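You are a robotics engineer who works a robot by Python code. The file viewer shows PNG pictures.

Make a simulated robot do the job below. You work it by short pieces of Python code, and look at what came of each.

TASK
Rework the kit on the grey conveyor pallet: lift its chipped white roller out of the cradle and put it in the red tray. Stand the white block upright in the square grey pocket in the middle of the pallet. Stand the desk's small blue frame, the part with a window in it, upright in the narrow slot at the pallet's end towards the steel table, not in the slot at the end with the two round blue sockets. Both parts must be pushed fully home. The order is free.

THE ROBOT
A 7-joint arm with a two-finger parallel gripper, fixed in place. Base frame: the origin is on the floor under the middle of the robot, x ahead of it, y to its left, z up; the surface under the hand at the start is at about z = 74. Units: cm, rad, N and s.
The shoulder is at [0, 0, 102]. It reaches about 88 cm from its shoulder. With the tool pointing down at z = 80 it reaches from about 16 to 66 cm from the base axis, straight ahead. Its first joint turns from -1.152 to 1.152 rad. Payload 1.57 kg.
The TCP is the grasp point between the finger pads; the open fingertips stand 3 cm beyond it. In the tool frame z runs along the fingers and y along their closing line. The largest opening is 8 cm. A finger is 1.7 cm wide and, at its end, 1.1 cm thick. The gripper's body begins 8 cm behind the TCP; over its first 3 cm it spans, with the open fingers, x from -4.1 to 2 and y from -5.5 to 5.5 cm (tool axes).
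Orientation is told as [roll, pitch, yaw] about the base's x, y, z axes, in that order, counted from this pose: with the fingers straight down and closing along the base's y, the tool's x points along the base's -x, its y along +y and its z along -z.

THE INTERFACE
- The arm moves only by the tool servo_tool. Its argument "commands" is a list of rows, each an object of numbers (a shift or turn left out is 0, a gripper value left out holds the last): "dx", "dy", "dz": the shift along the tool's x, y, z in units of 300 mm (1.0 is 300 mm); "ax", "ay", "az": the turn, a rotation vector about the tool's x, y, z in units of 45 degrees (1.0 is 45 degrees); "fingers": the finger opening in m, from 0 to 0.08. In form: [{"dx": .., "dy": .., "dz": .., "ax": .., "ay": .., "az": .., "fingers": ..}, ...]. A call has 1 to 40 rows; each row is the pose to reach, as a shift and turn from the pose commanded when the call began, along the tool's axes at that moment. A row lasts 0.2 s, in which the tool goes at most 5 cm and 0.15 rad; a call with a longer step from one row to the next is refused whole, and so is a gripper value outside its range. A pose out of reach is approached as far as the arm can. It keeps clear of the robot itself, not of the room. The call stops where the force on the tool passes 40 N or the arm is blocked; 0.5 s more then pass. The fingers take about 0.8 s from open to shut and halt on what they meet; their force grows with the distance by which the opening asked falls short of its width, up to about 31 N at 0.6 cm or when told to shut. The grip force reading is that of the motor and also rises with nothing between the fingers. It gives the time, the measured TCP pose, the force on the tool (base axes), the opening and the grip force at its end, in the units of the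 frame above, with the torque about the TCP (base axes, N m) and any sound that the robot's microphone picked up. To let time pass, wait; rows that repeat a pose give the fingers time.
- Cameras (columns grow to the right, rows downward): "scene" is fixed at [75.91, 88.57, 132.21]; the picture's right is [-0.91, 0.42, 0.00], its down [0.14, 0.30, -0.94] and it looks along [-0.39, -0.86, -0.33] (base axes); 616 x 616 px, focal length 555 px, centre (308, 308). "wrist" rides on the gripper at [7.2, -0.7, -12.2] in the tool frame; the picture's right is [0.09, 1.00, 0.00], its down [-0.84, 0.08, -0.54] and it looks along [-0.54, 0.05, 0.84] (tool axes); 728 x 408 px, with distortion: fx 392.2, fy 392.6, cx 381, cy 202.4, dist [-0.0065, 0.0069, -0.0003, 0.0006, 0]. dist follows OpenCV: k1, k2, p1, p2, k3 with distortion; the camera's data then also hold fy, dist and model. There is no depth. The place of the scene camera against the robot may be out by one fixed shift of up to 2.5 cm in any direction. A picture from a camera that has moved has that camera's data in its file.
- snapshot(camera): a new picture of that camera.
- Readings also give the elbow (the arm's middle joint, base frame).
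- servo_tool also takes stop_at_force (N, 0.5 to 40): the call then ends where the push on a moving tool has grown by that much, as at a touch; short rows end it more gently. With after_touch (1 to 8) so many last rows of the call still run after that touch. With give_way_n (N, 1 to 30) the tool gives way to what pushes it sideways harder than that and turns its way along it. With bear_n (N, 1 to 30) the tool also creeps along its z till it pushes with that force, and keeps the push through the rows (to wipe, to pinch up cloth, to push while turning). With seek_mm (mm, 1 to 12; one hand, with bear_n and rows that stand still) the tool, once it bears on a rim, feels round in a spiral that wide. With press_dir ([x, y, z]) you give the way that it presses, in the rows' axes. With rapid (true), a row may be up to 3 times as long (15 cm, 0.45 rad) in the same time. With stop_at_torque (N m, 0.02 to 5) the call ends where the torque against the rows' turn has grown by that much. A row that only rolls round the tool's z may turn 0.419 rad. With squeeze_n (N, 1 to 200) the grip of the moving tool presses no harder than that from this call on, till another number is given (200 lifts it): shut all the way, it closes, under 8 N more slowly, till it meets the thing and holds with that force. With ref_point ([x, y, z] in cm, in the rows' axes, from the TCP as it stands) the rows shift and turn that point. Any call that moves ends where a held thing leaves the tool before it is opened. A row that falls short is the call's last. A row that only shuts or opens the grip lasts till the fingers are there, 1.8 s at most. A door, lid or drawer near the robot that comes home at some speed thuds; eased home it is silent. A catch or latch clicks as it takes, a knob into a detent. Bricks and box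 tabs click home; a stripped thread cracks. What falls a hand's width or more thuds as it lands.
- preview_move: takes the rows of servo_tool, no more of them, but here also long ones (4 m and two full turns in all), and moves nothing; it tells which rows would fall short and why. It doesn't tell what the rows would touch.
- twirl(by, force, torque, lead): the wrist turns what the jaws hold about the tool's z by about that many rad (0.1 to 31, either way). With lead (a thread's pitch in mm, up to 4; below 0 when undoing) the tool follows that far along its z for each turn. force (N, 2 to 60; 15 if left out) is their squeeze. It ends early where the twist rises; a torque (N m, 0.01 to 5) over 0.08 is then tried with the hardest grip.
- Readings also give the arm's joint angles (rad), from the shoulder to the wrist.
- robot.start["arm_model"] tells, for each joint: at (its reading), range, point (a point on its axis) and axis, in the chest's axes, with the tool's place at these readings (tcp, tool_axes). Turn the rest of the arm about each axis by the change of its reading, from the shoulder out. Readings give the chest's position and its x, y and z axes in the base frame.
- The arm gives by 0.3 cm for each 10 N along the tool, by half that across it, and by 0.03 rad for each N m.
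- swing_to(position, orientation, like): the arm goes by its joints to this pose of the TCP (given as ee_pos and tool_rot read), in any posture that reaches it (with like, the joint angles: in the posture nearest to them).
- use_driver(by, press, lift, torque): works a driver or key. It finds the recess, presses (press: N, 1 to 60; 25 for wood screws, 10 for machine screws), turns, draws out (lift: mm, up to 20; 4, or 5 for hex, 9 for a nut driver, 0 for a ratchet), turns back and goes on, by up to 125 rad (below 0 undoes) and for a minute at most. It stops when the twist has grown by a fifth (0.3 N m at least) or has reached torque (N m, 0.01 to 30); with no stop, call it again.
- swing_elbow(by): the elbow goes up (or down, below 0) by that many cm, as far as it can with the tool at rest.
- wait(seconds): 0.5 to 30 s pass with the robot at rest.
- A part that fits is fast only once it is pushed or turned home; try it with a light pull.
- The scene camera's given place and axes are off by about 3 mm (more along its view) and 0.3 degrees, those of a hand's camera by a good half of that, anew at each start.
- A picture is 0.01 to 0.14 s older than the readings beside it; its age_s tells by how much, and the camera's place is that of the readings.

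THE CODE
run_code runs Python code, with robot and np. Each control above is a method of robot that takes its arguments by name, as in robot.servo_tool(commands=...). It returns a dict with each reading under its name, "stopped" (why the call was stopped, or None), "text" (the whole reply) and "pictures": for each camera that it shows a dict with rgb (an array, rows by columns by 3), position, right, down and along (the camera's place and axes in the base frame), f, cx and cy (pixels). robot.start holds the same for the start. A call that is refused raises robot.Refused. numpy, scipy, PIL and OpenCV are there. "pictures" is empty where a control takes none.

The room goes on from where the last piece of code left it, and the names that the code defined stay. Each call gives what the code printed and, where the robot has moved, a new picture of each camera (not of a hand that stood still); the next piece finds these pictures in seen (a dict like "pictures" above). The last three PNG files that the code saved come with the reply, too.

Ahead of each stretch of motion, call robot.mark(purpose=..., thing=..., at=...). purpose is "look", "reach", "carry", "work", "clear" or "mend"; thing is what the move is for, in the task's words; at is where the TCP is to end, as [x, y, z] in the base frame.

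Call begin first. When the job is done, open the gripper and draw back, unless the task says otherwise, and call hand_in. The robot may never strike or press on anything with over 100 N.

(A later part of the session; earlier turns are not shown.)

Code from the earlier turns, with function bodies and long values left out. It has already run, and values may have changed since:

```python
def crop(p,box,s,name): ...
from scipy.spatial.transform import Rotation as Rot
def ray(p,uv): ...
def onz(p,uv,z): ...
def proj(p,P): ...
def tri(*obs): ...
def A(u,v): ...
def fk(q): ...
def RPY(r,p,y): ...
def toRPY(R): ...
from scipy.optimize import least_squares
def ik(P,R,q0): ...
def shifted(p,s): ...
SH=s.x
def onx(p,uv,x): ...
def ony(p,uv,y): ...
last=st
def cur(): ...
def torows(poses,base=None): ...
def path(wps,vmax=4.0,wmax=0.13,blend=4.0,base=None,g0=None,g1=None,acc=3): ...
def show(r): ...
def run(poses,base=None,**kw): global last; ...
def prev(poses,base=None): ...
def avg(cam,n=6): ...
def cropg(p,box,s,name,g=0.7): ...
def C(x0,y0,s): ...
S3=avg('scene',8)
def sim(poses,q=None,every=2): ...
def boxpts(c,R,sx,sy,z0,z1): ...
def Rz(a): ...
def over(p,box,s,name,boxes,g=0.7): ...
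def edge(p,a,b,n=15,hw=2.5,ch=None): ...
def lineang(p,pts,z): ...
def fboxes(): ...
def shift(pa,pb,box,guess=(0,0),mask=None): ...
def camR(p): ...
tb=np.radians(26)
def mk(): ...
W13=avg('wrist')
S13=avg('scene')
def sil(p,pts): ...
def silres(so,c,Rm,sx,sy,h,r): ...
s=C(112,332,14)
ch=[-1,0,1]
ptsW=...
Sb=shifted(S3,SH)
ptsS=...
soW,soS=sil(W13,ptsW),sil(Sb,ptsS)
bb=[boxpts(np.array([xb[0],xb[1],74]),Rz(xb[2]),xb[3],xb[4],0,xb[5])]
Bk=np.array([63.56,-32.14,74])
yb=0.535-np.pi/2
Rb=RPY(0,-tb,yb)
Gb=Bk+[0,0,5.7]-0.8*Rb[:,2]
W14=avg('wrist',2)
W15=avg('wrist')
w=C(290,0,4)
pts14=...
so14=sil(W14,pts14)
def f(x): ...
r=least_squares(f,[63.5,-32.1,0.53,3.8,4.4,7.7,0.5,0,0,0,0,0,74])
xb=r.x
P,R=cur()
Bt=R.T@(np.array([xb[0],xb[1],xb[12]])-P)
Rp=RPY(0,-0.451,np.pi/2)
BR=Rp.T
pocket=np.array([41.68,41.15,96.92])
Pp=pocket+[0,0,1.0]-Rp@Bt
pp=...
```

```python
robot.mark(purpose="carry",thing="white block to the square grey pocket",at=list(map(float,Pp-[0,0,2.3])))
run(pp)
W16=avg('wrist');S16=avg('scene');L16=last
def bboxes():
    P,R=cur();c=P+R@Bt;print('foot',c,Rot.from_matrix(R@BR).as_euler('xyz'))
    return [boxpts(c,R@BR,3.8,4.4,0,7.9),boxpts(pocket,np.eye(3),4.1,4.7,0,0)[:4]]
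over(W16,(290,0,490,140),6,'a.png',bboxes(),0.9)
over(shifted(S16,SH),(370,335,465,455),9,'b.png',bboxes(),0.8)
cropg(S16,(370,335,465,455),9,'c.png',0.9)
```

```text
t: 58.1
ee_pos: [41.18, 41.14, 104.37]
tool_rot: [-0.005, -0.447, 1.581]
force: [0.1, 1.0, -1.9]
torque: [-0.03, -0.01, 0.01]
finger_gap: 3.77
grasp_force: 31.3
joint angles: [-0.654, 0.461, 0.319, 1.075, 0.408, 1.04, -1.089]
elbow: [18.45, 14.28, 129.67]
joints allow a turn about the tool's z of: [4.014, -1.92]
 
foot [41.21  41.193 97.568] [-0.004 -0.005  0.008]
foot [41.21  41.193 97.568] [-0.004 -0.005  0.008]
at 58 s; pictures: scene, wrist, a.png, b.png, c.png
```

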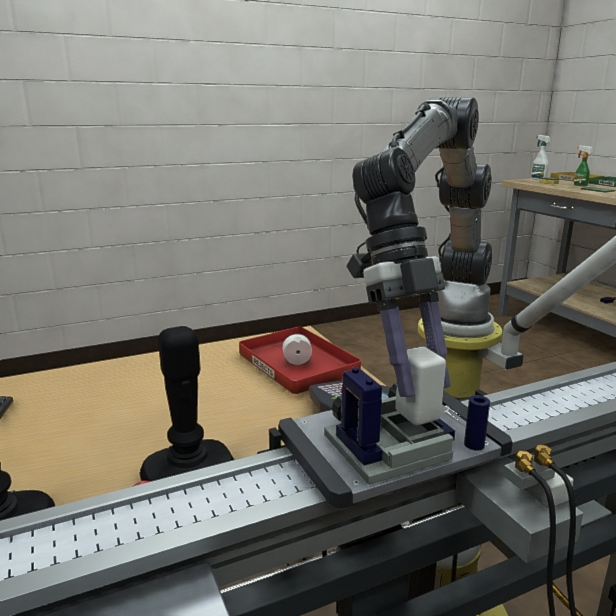

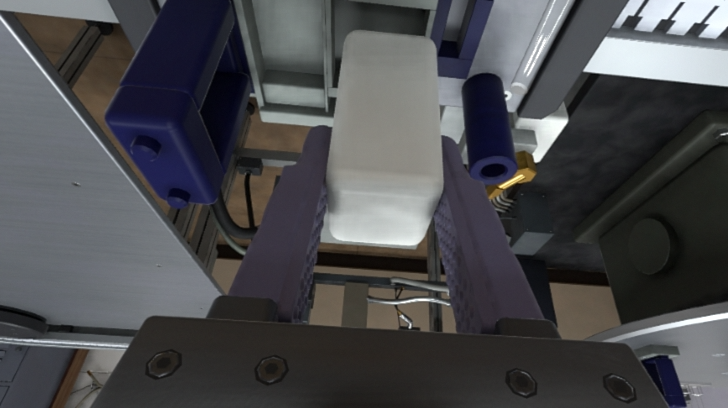

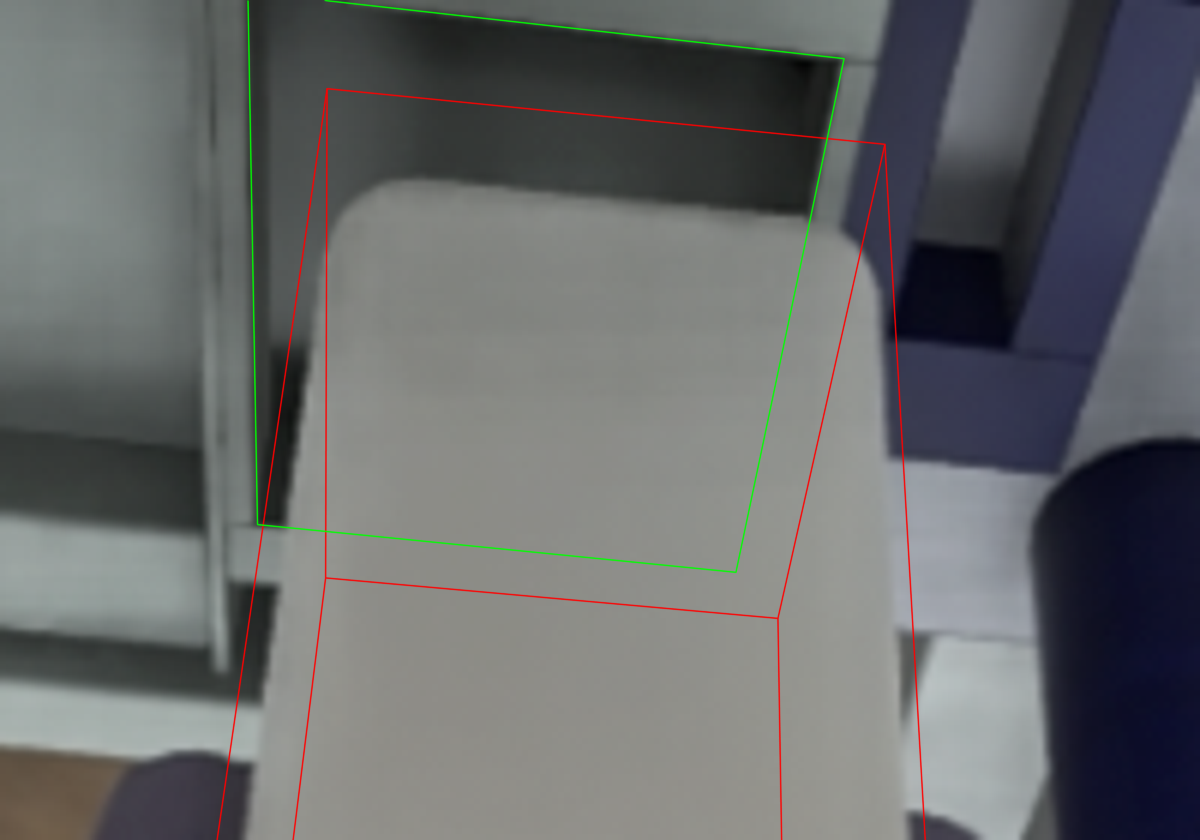

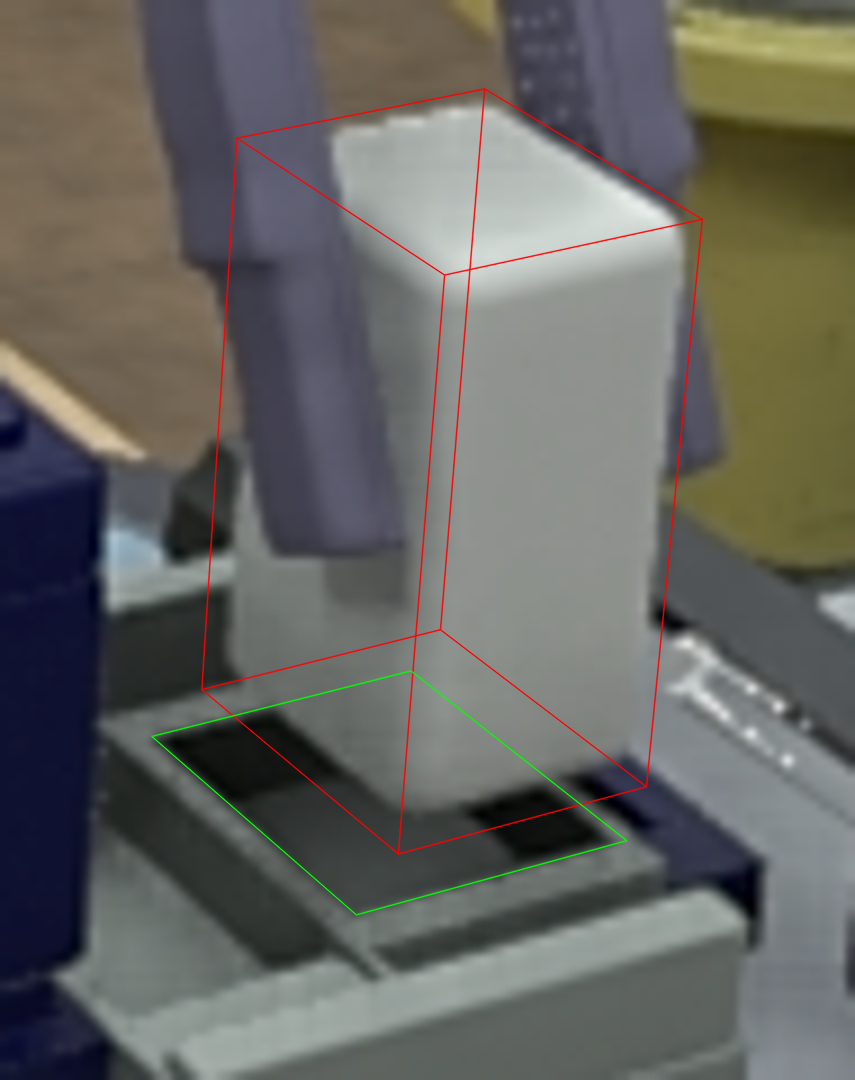

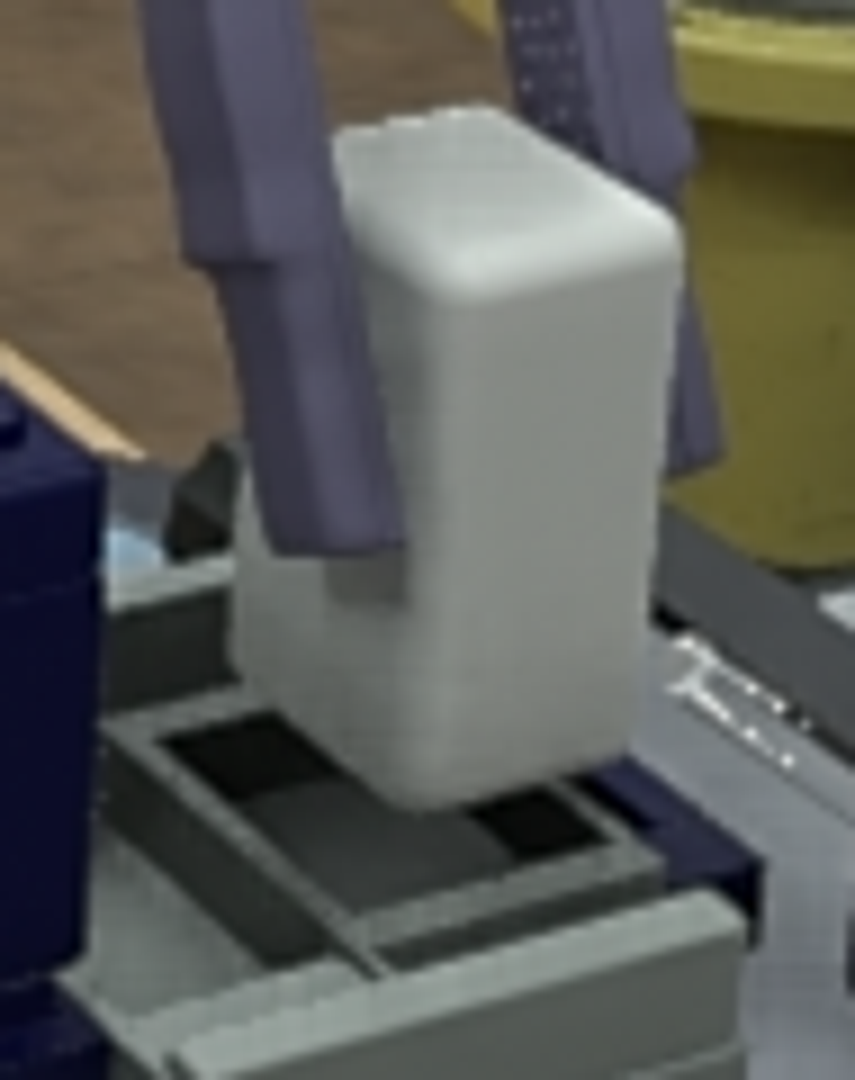

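```python
Sc=shifted(S16,SH);s=C(370,335,9);w=C(290,0,4);w6=C(290,0,6)
ptsS2=np.vstack([edge(Sc,s(*a),s(*b),n,ch=c_,hw=2) for a,b,n,c_ in [((350,130),(465,107),6,None),((510,112),(660,203),8,None),((681,260),(667,450),6,None),((662,490),(652,615),6,None),((612,758),(585,770),3,None),((535,788),(475,804),4,None),((385,802),(285,717),8,None),((233,520),(232,550),2,None),((228,600),(227,650),3,None),((672,213),(681,228),2,None),((405,810),(445,812),3,None)]])
ptsW2=np.vstack([edge(W16,w6(*a),w6(*b),n,hw=2) for a,b,n in [((430,178),(790,213),10),((322,270),(292,490),8),((275,620),(252,830),5),((882,300),(888,450),6),((340,212),(370,188),3),((852,238),(872,265),3)]]+[edge(W15,w(*a),w(*b),n,ch=c_) for a,b,n,c_ in [((210,963),(480,984),10,None),((535,945),(562,880),4,ch),((162,550),(146,690),5,None),((607,580),(613,720),5,None)]])
so1,so2=sil(W16,ptsW2),sil(Sc,ptsS2)
def f(x):
    Rm=Rot.from_rotvec(x[3:6]).as_matrix()
    return np.r_[silres(so1,x[:3],Rm,*x[6:10]),silres(so2,x[:3],Rm,*x[6:10]),(x[3:6]-[-.004,-.005,.008])*60,(x[6]-3.8)*10]
r=least_squares(f,[41.2,41.2,97.9,0,0,0,3.8,4.4,7.6,0.5],loss='soft_l1',f_scale=0.4);print(r.x,r.fun.std());xh=r.x
# pocket rim edges
def pe(p,cv,a,b,ax,z): 
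    X=np.array([onz(p,u,z) for u in edge(p,cv(*a),cv(*b),8,hw=1.5)]);return X[:,ax].mean().round(3), np.polyfit(X[:,1-ax],X[:,ax],1)[0].round(3)
s3=C(330,400,11)
for z in (96.85,96.92,97.0):
    print(z,'W y-',pe(W16,w6,(450,15),(790,55),1,z),'x+',pe(W16,w6,(248,40),(256,480),0,z),'x-',pe(W16,w6,(838,75),(810,200),0,z),
      'S y-',pe(Sb,s3,(660,176),(910,112),1,z),'y+',pe(Sb,s3,(1110,335),(1180,316),1,z),'x-',pe(Sb,s3,(970,128),(1170,288),0,z),'x+',pe(Sb,s3,(645,200),(700,250),0,z))
```

```text
[41.16  41.308 97.787 -0.007 -0.005 -0.004  3.837  4.335  7.913  0.637] 0.4144212127547474
96.85 W y- (np.float64(38.839), np.float64(-0.0)) x+ (np.float64(43.767), np.float64(0.0)) x- (np.float64(39.627), np.float64(-0.005)) S y- (np.float64(38.746), np.float64(-0.002)) y+ (np.float64(43.412), np.float64(0.025)) x- (np.float64(39.469), np.float64(-0.083)) x+ (np.float64(43.713), np.float64(-0.008))
96.92 W y- (np.float64(38.796), np.float64(-0.0)) x+ (np.float64(43.759), np.float64(0.0)) x- (np.float64(39.637), np.float64(-0.005)) S y- (np.float64(38.846), np.float64(-0.002)) y+ (np.float64(43.503), np.float64(0.025)) x- (np.float64(39.544), np.float64(-0.083)) x+ (np.float64(43.78), np.float64(-0.008))
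97.0 W y- (np.float64(38.747), np.float64(-0.0)) x+ (np.float64(43.749), np.float64(0.0)) x- (np.float64(39.649), np.float64(-0.005)) S y- (np.float64(38.96), np.float64(-0.002)) y+ (np.float64(43.606), np.float64(0.025)) x- (np.float64(39.631), np.float64(-0.083)) x+ (np.float64(43.857), np.float64(-0.008))
at 58 s; pictures: none, as the robot has not moved
```

```python
P,R=cur()
run([(P+np.array(d),R,None) for d in [(0.2,-0.06,-0.15),(0.4,-0.12,-0.35),(0.48,-0.14,-0.6)]])
W17=avg('wrist');S17=avg('scene');L17=last
def relfit(Wn,Sn,gw,gs):
    # motion of the block since picture 16, from both cameras
    a=shift(W16,Wn,(440,5,480,80),gw);b=shift(S16,Sn,(412,346,448,372),gs)
    Xa=onz(W16,(460,45),96.2);Xb=np.array([40.2,41.8,105.5])
    f=lambda d:np.r_[(proj(W16,Xa-d)-proj(W16,Xa))[0]-a[:2],(proj(Sc,Xb+d)-proj(Sc,Xb))[0]-b[:2]]
    r=least_squares(f,np.zeros(3)+.01);print(a,b,r.x,r.fun,'foot',xh[:3]+r.x);return xh[:3]+r.x
c=relfit(W17,S17,(12,10),(-5,4))
cropg(W17,(290,0,490,140),6,'a.png',0.8)
cropg(S17,(370,375,465,455),12,'c.png',0.8)
```

```text
t: 59.1
ee_pos: [41.64, 41.25, 103.79]
tool_rot: [-0.003, -0.447, 1.581]
force: [0.7, -0.6, -2.3]
torque: [0.03, 0.01, -0.01]
finger_gap: 3.77
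grasp_force: 30.9
joint angles: [-0.649, 0.473, 0.323, 1.068, 0.41, 1.033, -1.098]
elbow: [18.55, 14.22, 129.4]
joints allow a turn about the tool's z of: [4.014, -1.92]
 
[9.295 8.212 0.988] [-2.95   5.953  1.007] [ 0.379  0.066 -0.619] [ 0.036  0.032  0.103 -0.055] foot [41.539 41.374 97.168]
at 59 s; pictures: scene, wrist, a.png, c.png
```

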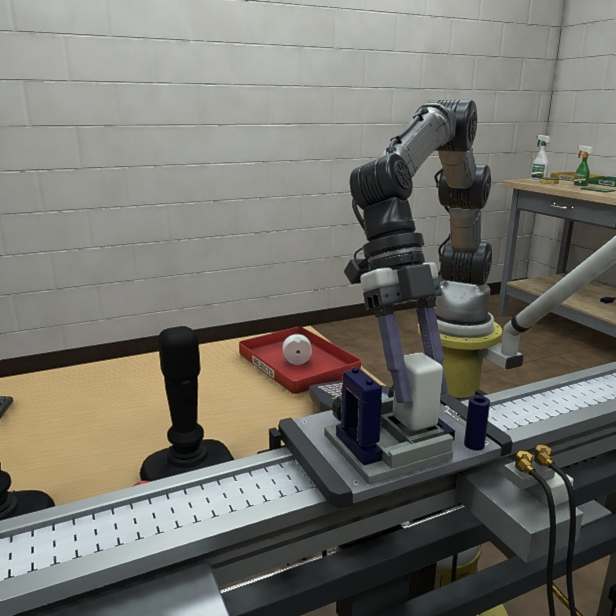

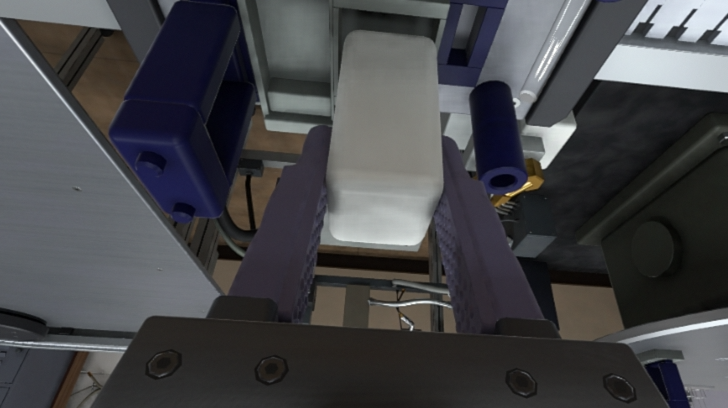

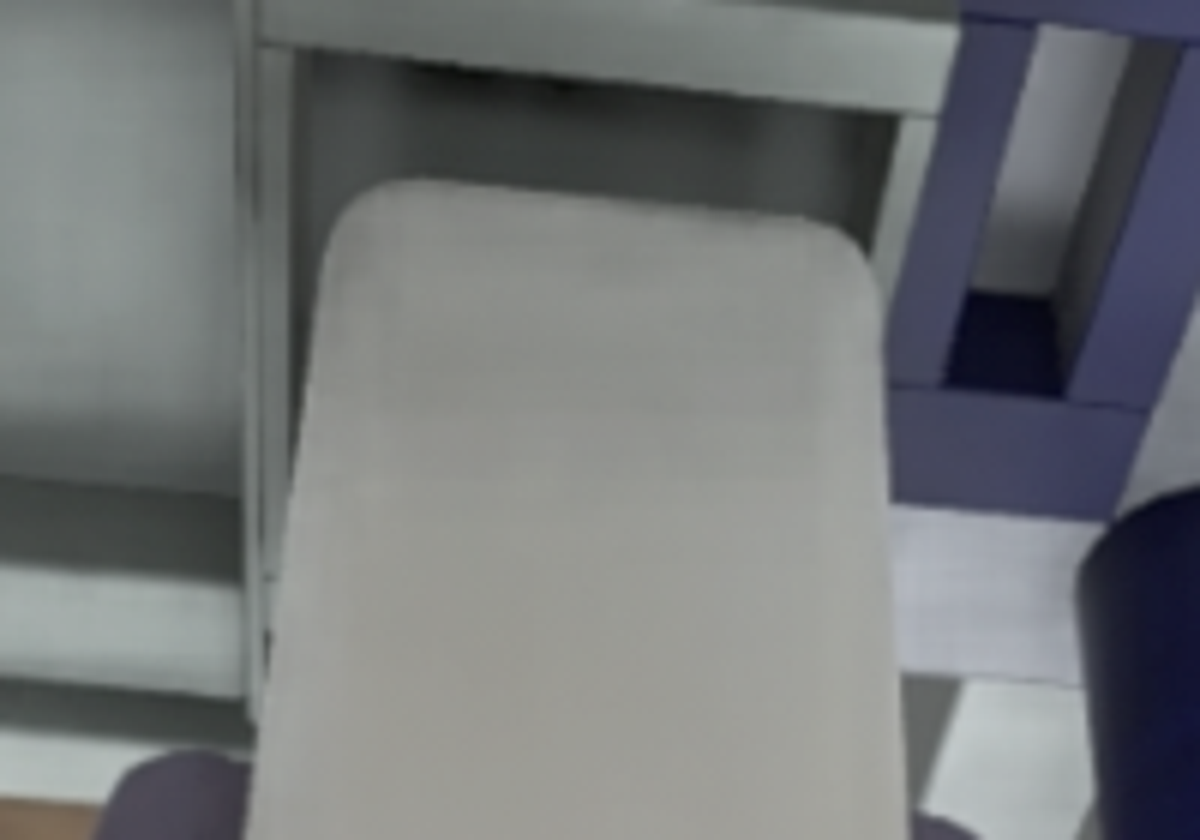

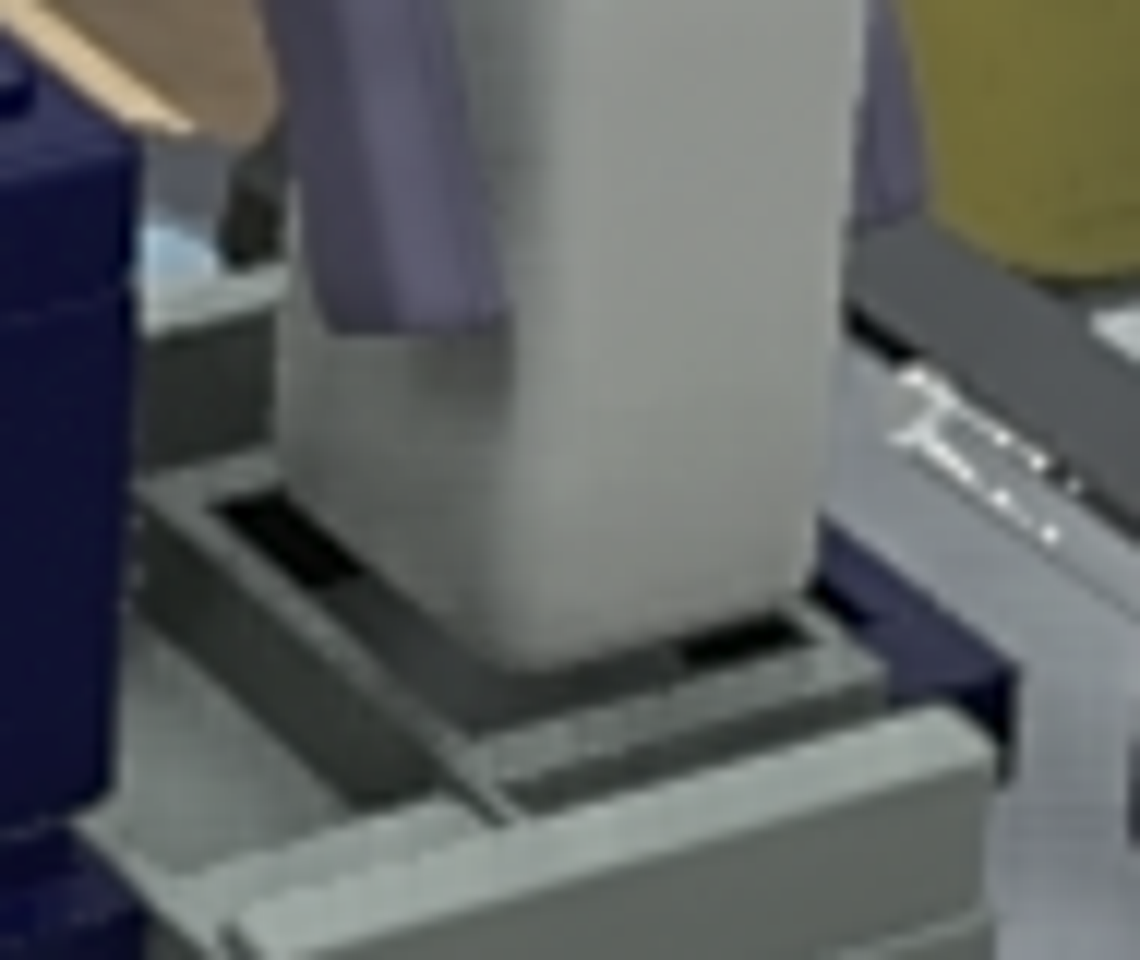

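```python
P,R=cur()
run([(P+[0.16,-0.2,-d],R,None) for d in np.r_[0.08,np.arange(0.2,2.41,0.2)]],stop_at_force=7)
W18=avg('wrist');S18=avg('scene');L18=last
b=shift(S16,S18,(412,346,448,372),(-6,17));print(b)
bboxes()
cropg(W18,(290,0,490,140),6,'a.png',0.8)
cropg(S18,(370,375,465,455),12,'c.png',0.8)
```

```text
t: 62.3
ee_pos: [41.77, 40.95, 101.97]
tool_rot: [-0.003, -0.447, 1.581]
force: [0.5, -0.3, -0.2]
torque: [0.0, 0.03, 0.01]
finger_gap: 3.77
grasp_force: 30.9
joint angles: [-0.644, 0.476, 0.347, 1.086, 0.424, 0.995, -1.126]
elbow: [19.18, 14.33, 128.87]
joints allow a turn about the tool's z of: [4.014, -1.92]
 
stopped in row 13: the force on the tool changed by as much as was asked; the commanded pose now lies on the row's line, as far along as the tool got
[-6.571 19.057  1.011]
foot [41.788 41.003 95.168] [-0.004 -0.003  0.009]
at 62 s; pictures: scene, wrist, a.png, c.png
```

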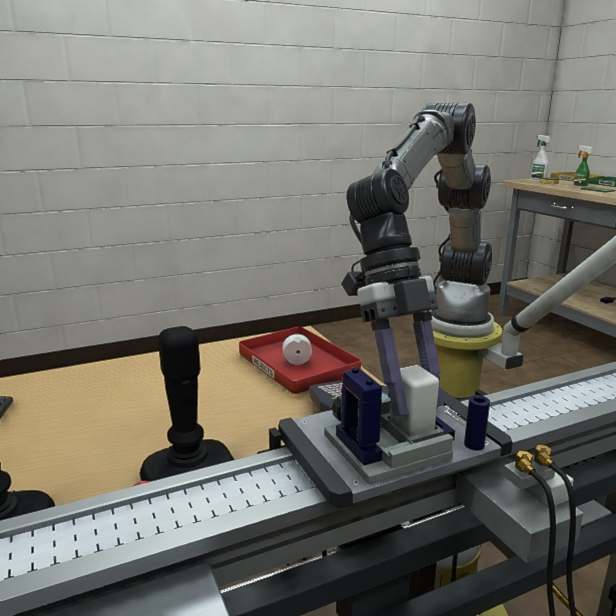

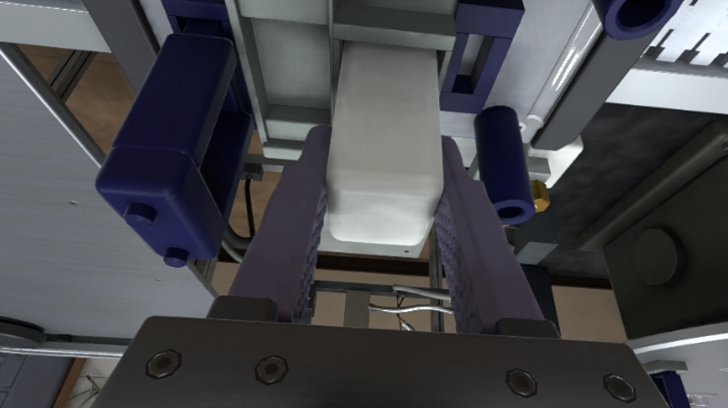

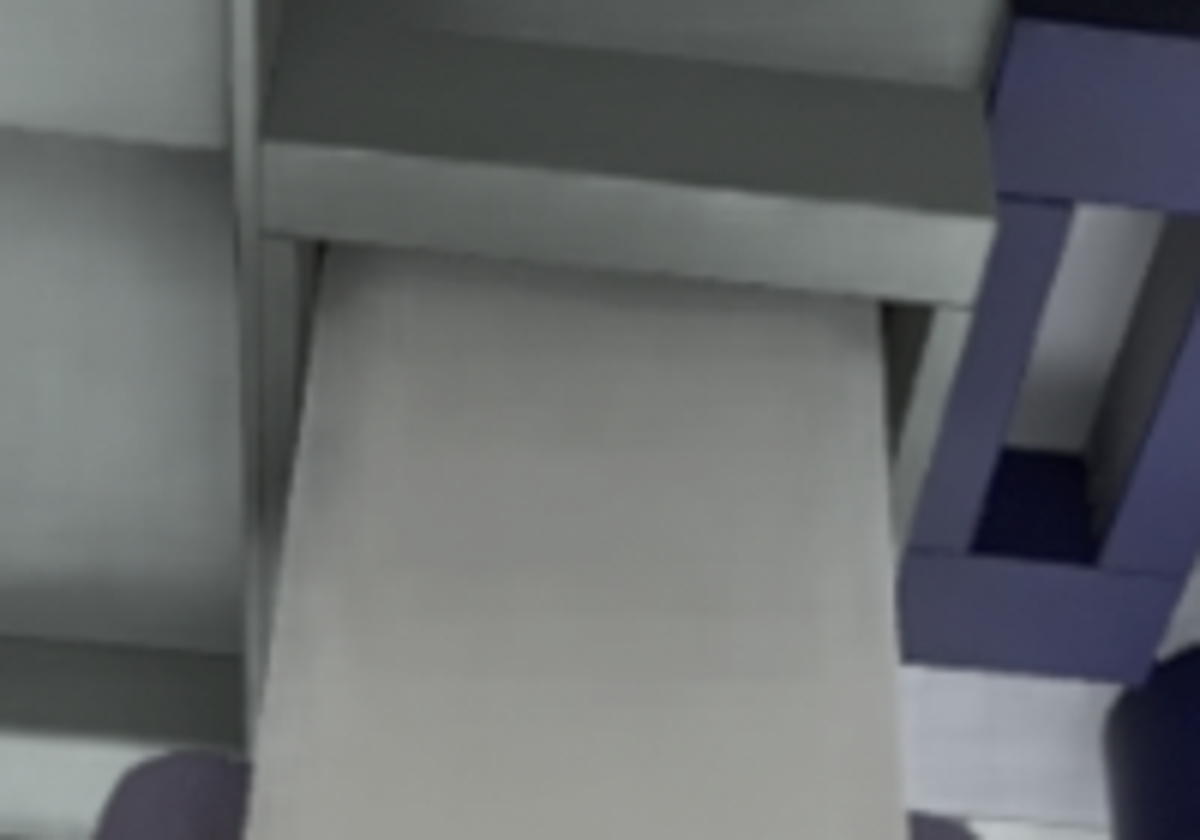

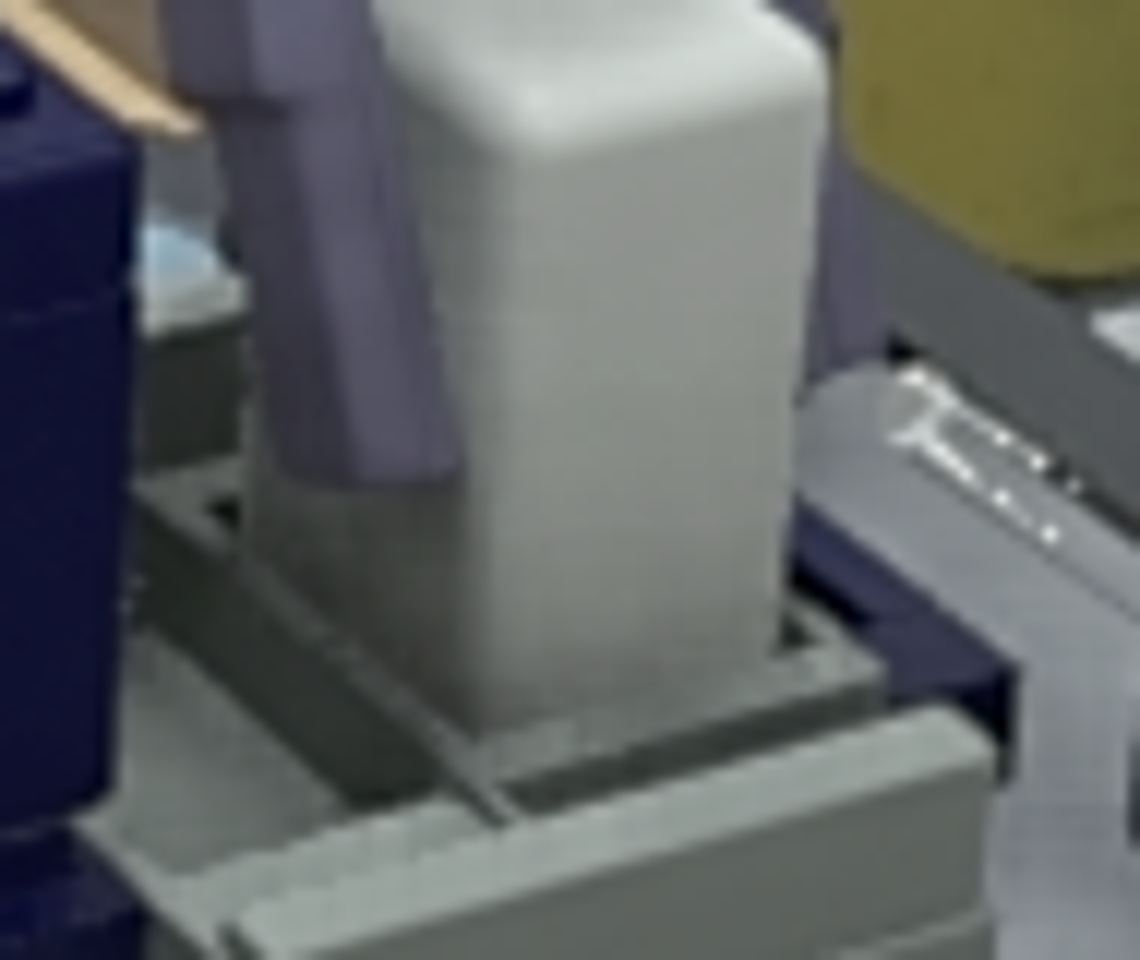

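```python
P,R=cur()
robot.mark(purpose="work",thing="white block: push fully home",at=[41.75,40.95,101.9])
run([(P+[-0.06*d,-0.04*d,-d],R,None) for d in np.arange(0.3,3.01,0.3)],stop_at_force=28)
W19=avg('wrist');S19=avg('scene');L19=last
print(shift(S18,S19,(408,364,440,390)),shift(W18,W19,(445,10,500,110)),shift(W18,W19,(335,215,425,245)))
```

```text
t: 64.6
ee_pos: [41.76, 40.9, 101.96]
tool_rot: [-0.005, -0.451, 1.581]
force: [0.3, 0.6, 0.1]
torque: [0.09, 0.0, -0.03]
finger_gap: 3.77
grasp_force: 31.3
joint angles: [-0.642, 0.469, 0.353, 1.093, 0.429, 0.988, -1.131]
elbow: [19.22, 14.23, 128.8]
joints allow a turn about the tool's z of: [4.014, -1.92]
 
stopped in row 9: the force on the tool changed by as much as was asked; the commanded pose now lies on the row's line, as far along as the tool got
[-0.177 -0.196  0.997] [0.061 0.786 0.989] [-0.067  0.144  0.989]
at 65 s; pictures: scene, wrist
```

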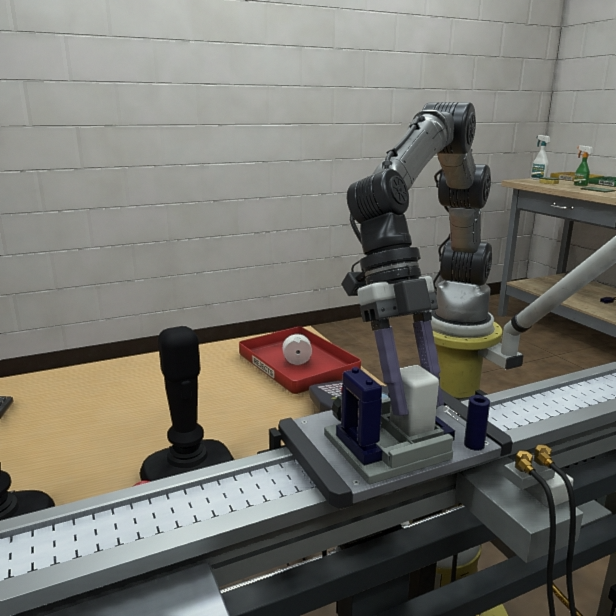

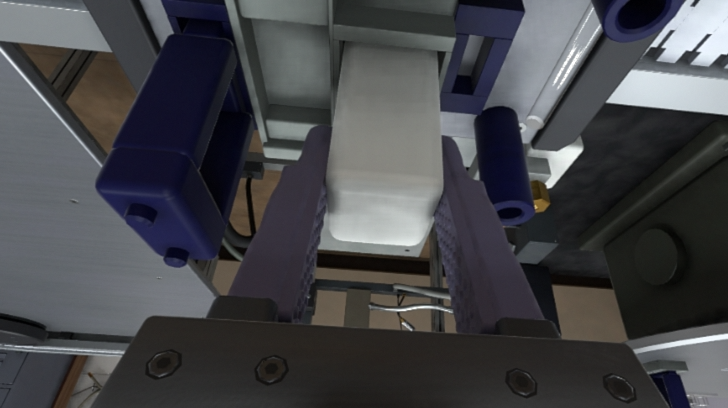

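```python
P,R=cur()
robot.mark(purpose="work",thing="white block: light pull to check the fit",at=[41.75,40.95,102.2])
run([(P+[0,0.05*d,d],R,None) for d in (0.15,0.3,0.45,0.45,0.45)],stop_at_force=5)
W20=avg('wrist');S20=avg('scene');L20=last
print(shift(S19,S20,(408,364,440,390),(0,-1)),shift(W19,W20,(445,10,500,110),(0,-1)))
```

```text
t: 65.8
ee_pos: [41.89, 40.9, 102.43]
tool_rot: [-0.005, -0.451, 1.582]
force: [-0.4, -0.7, -2.1]
mean force: [-0.01, 0.02, -1.61]
torque: [0.01, -0.04, -0.01]
finger_gap: 3.77
grasp_force: 30.9
joint angles: [-0.644, 0.471, 0.347, 1.087, 0.424, 0.997, -1.124]
elbow: [18.89, 14.25, 128.92]
joints allow a turn about the tool's z of: [4.014, -1.92]
 
[ 0.283 -2.472  0.999] [-1.294 -4.431  1.036]
at 66 s; pictures: scene, wrist
```

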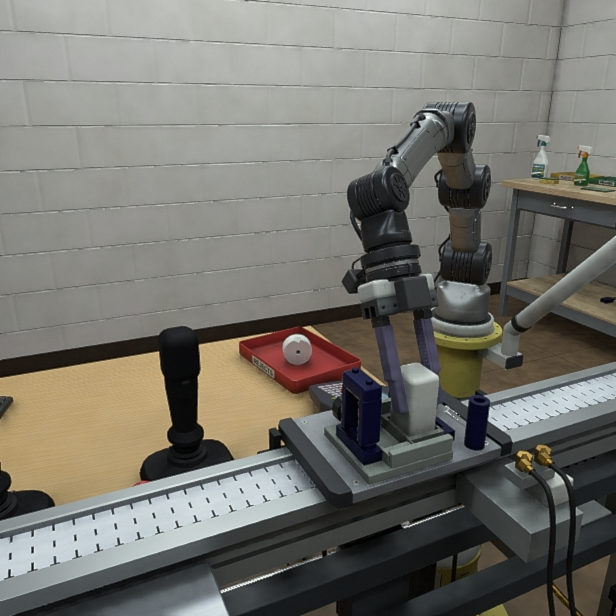

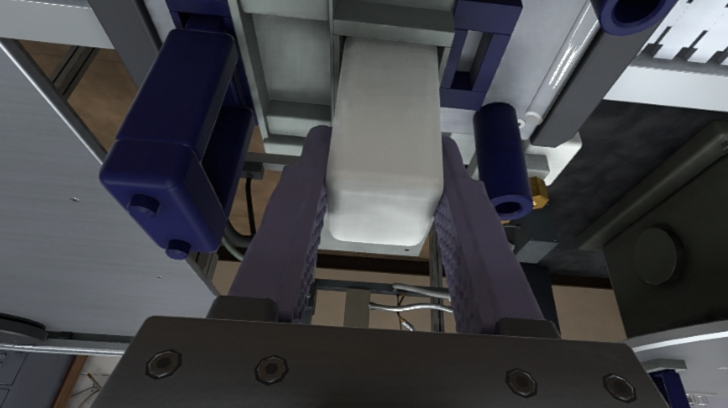

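```python
P,R=cur()
robot.mark(purpose="work",thing="white block: lift clear and press home again",at=[41.75,40.95,101.95])
ps=[(P+[0.03,0.03,d],R,None) for d in (0.4,0.8,1.15,1.15,0.8,0.4,0.0,-0.35)]
ps+=[(P+[0.03-0.08*d,0.03,-0.35-d],R,None) for d in np.arange(0.3,3.31,0.3)]
run(ps,stop_at_force=31)
W21=avg('wrist');S21=avg('scene');L21=last
print(shift(S19,S21,(408,364,440,390)),shift(W19,W21,(445,10,500,110)),shift(W19,W21,(335,215,425,245)))
```

```text
t: 69.8
ee_pos: [41.85, 40.96, 102.03]
tool_rot: [-0.006, -0.45, 1.58]
force: [0.2, -0.8, 0.2]
torque: [0.02, 0.01, 0.04]
finger_gap: 3.77
grasp_force: 31.0
joint angles: [-0.642, 0.471, 0.351, 1.089, 0.428, 0.99, -1.131]
elbow: [18.84, 14.2, 128.99]
joints allow a turn about the tool's z of: [4.014, -1.92]
 
stopped in row 17: the force on the tool changed by as much as was asked; the commanded pose now lies on the row's line, as far along as the tool got
[-0.652  0.046  1.001] [1.922 0.291 1.014] [-0.025  0.053  1.016]
at 70 s; pictures: scene, wrist
```

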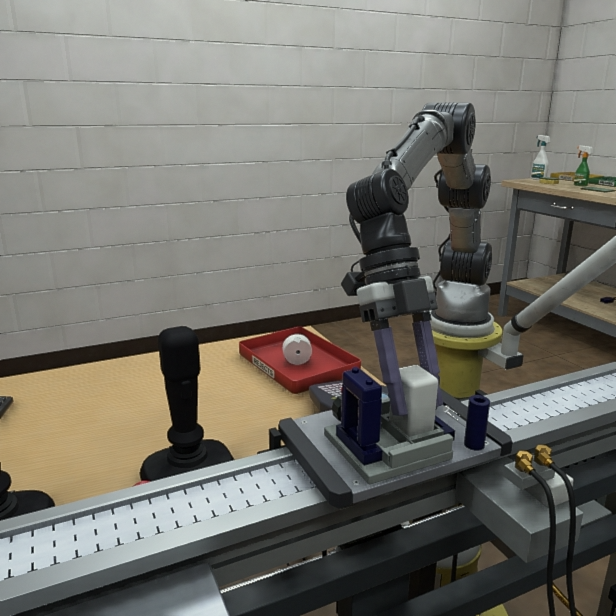

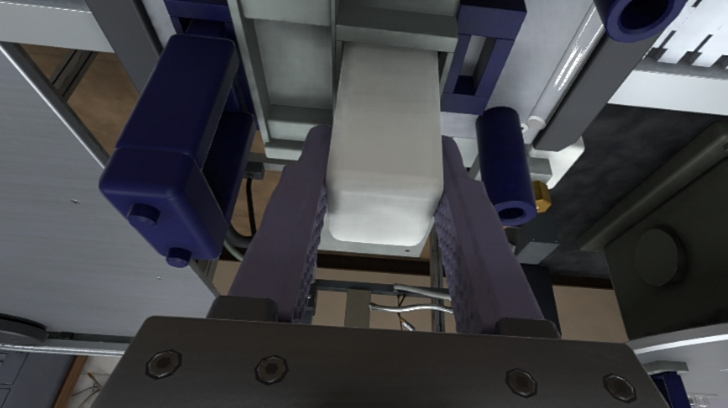

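```python
P,R=cur();end=P-18*R[:,2]
robot.mark(purpose="clear",thing="white block",at=list(map(float,end)))
run([(P,R,5.4)])
run(path([(end,R)],vmax=3.2))
W22=avg('wrist');S22=avg('scene')
print('block',shift(S21,S22,(408,375,434,386)),'frame',shift(S13,S22,(345,368,380,400)),'pallet',shift(S3,S22,(330,470,460,500)))
Sf=shifted(S22,SH)
over(Sf,(320,350,500,495),6,'a.png',[boxpts(np.array([41.75,41.15,95.65]),np.eye(3),3.8,4.35,0,7.85),boxpts(np.array([48.92,41.25,95.68]),np.eye(3),2.0,5,1.85,8.65)],0.7)
cropg(S22,(320,350,500,495),6,'b.png',0.7)
cropg(S22,(230,315,370,400),6,'c.png',0.8)
```

```text
t: 70.4
ee_pos: [41.85, 40.91, 101.86]
tool_rot: [-0.006, -0.45, 1.58]
force: [0.9, 0.4, -1.0]
mean force: [0.07, -0.09, 0.12]
torque: [-0.01, 0.03, -0.01]
finger_gap: 5.4
grasp_force: 0.0
joint angles: [-0.642, 0.473, 0.353, 1.089, 0.428, 0.986, -1.133]
elbow: [19.37, 14.48, 128.83]
joints allow a turn about the tool's z of: [4.014, -1.92]
 
t: 72.6
ee_pos: [41.69, 33.21, 118.33]
tool_rot: [-0.008, -0.45, 1.58]
force: [0.0, 0.8, 0.3]
torque: [-0.01, -0.02, 0.02]
finger_gap: 5.4
grasp_force: 0.1
joint angles: [-0.517, 0.389, 0.157, 0.955, 0.391, 1.415, -1.079]
elbow: [16.68, 9.33, 133.24]
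joints allow a turn about the tool's z of: [4.014, -1.92]
 
block [-2.935 -1.472  0.848] frame [0.052 0.036 0.996] pallet [0.159 0.038 1.044]
at 73 s; pictures: scene, wrist, a.png, b.png, c.png
```

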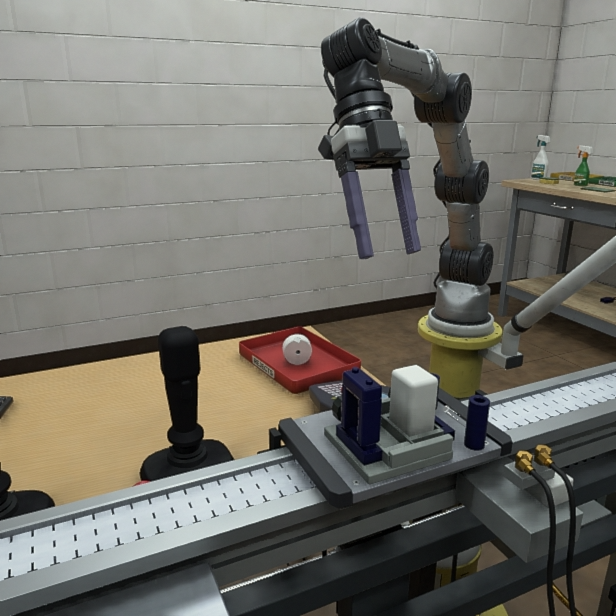

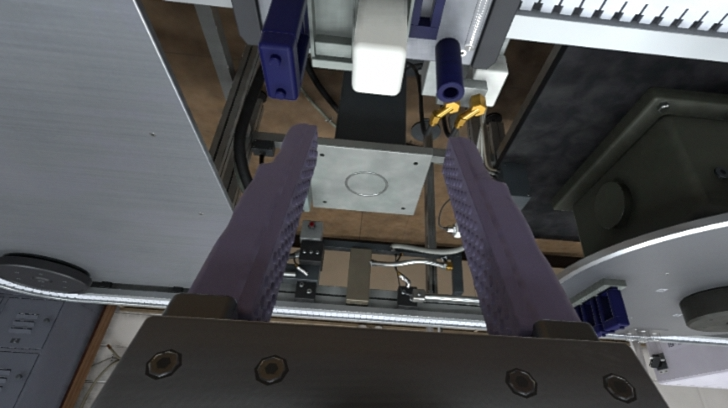

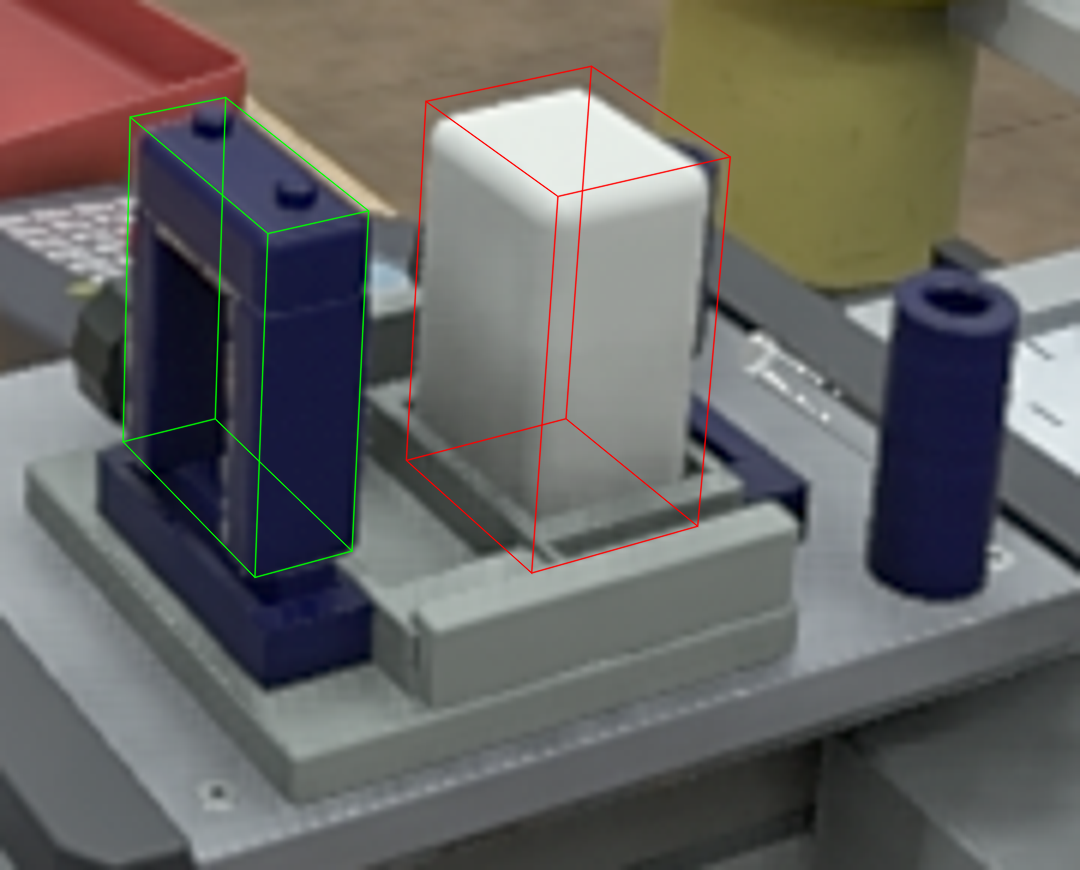

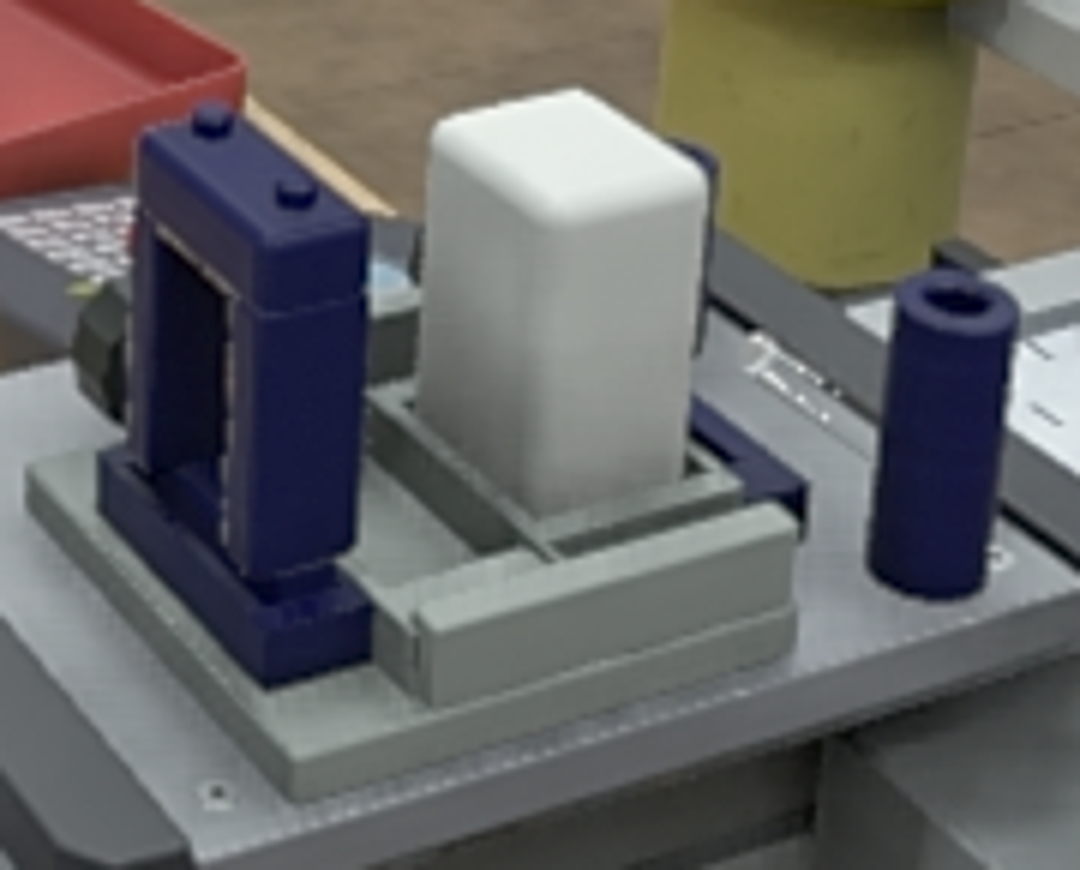

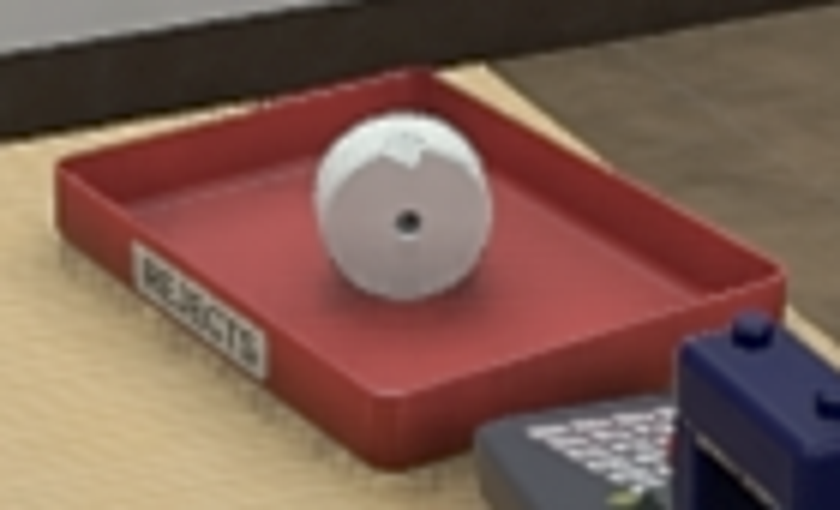

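```python
s=C(320,350,6)
for n,a,b in [('top far',(510,103),(565,90)),('top right',(600,98),(660,137)),('side',(690,400),(686,440))]:
    print(n,edge(S21,s(*a),s(*b),6,hw=2).mean(0),edge(S22,s(*a),s(*b),6,hw=2).mean(0))
```

```text
top far [409.068 365.519] [409.095 365.635]
top right [424.365 369.292] [424.239 369.485]
side [434.25  419.508] [434.176 419.501]
at 73 s; pictures: none, as the robot has not moved
```

Request:
hand_in()

```text
Handed in.
```

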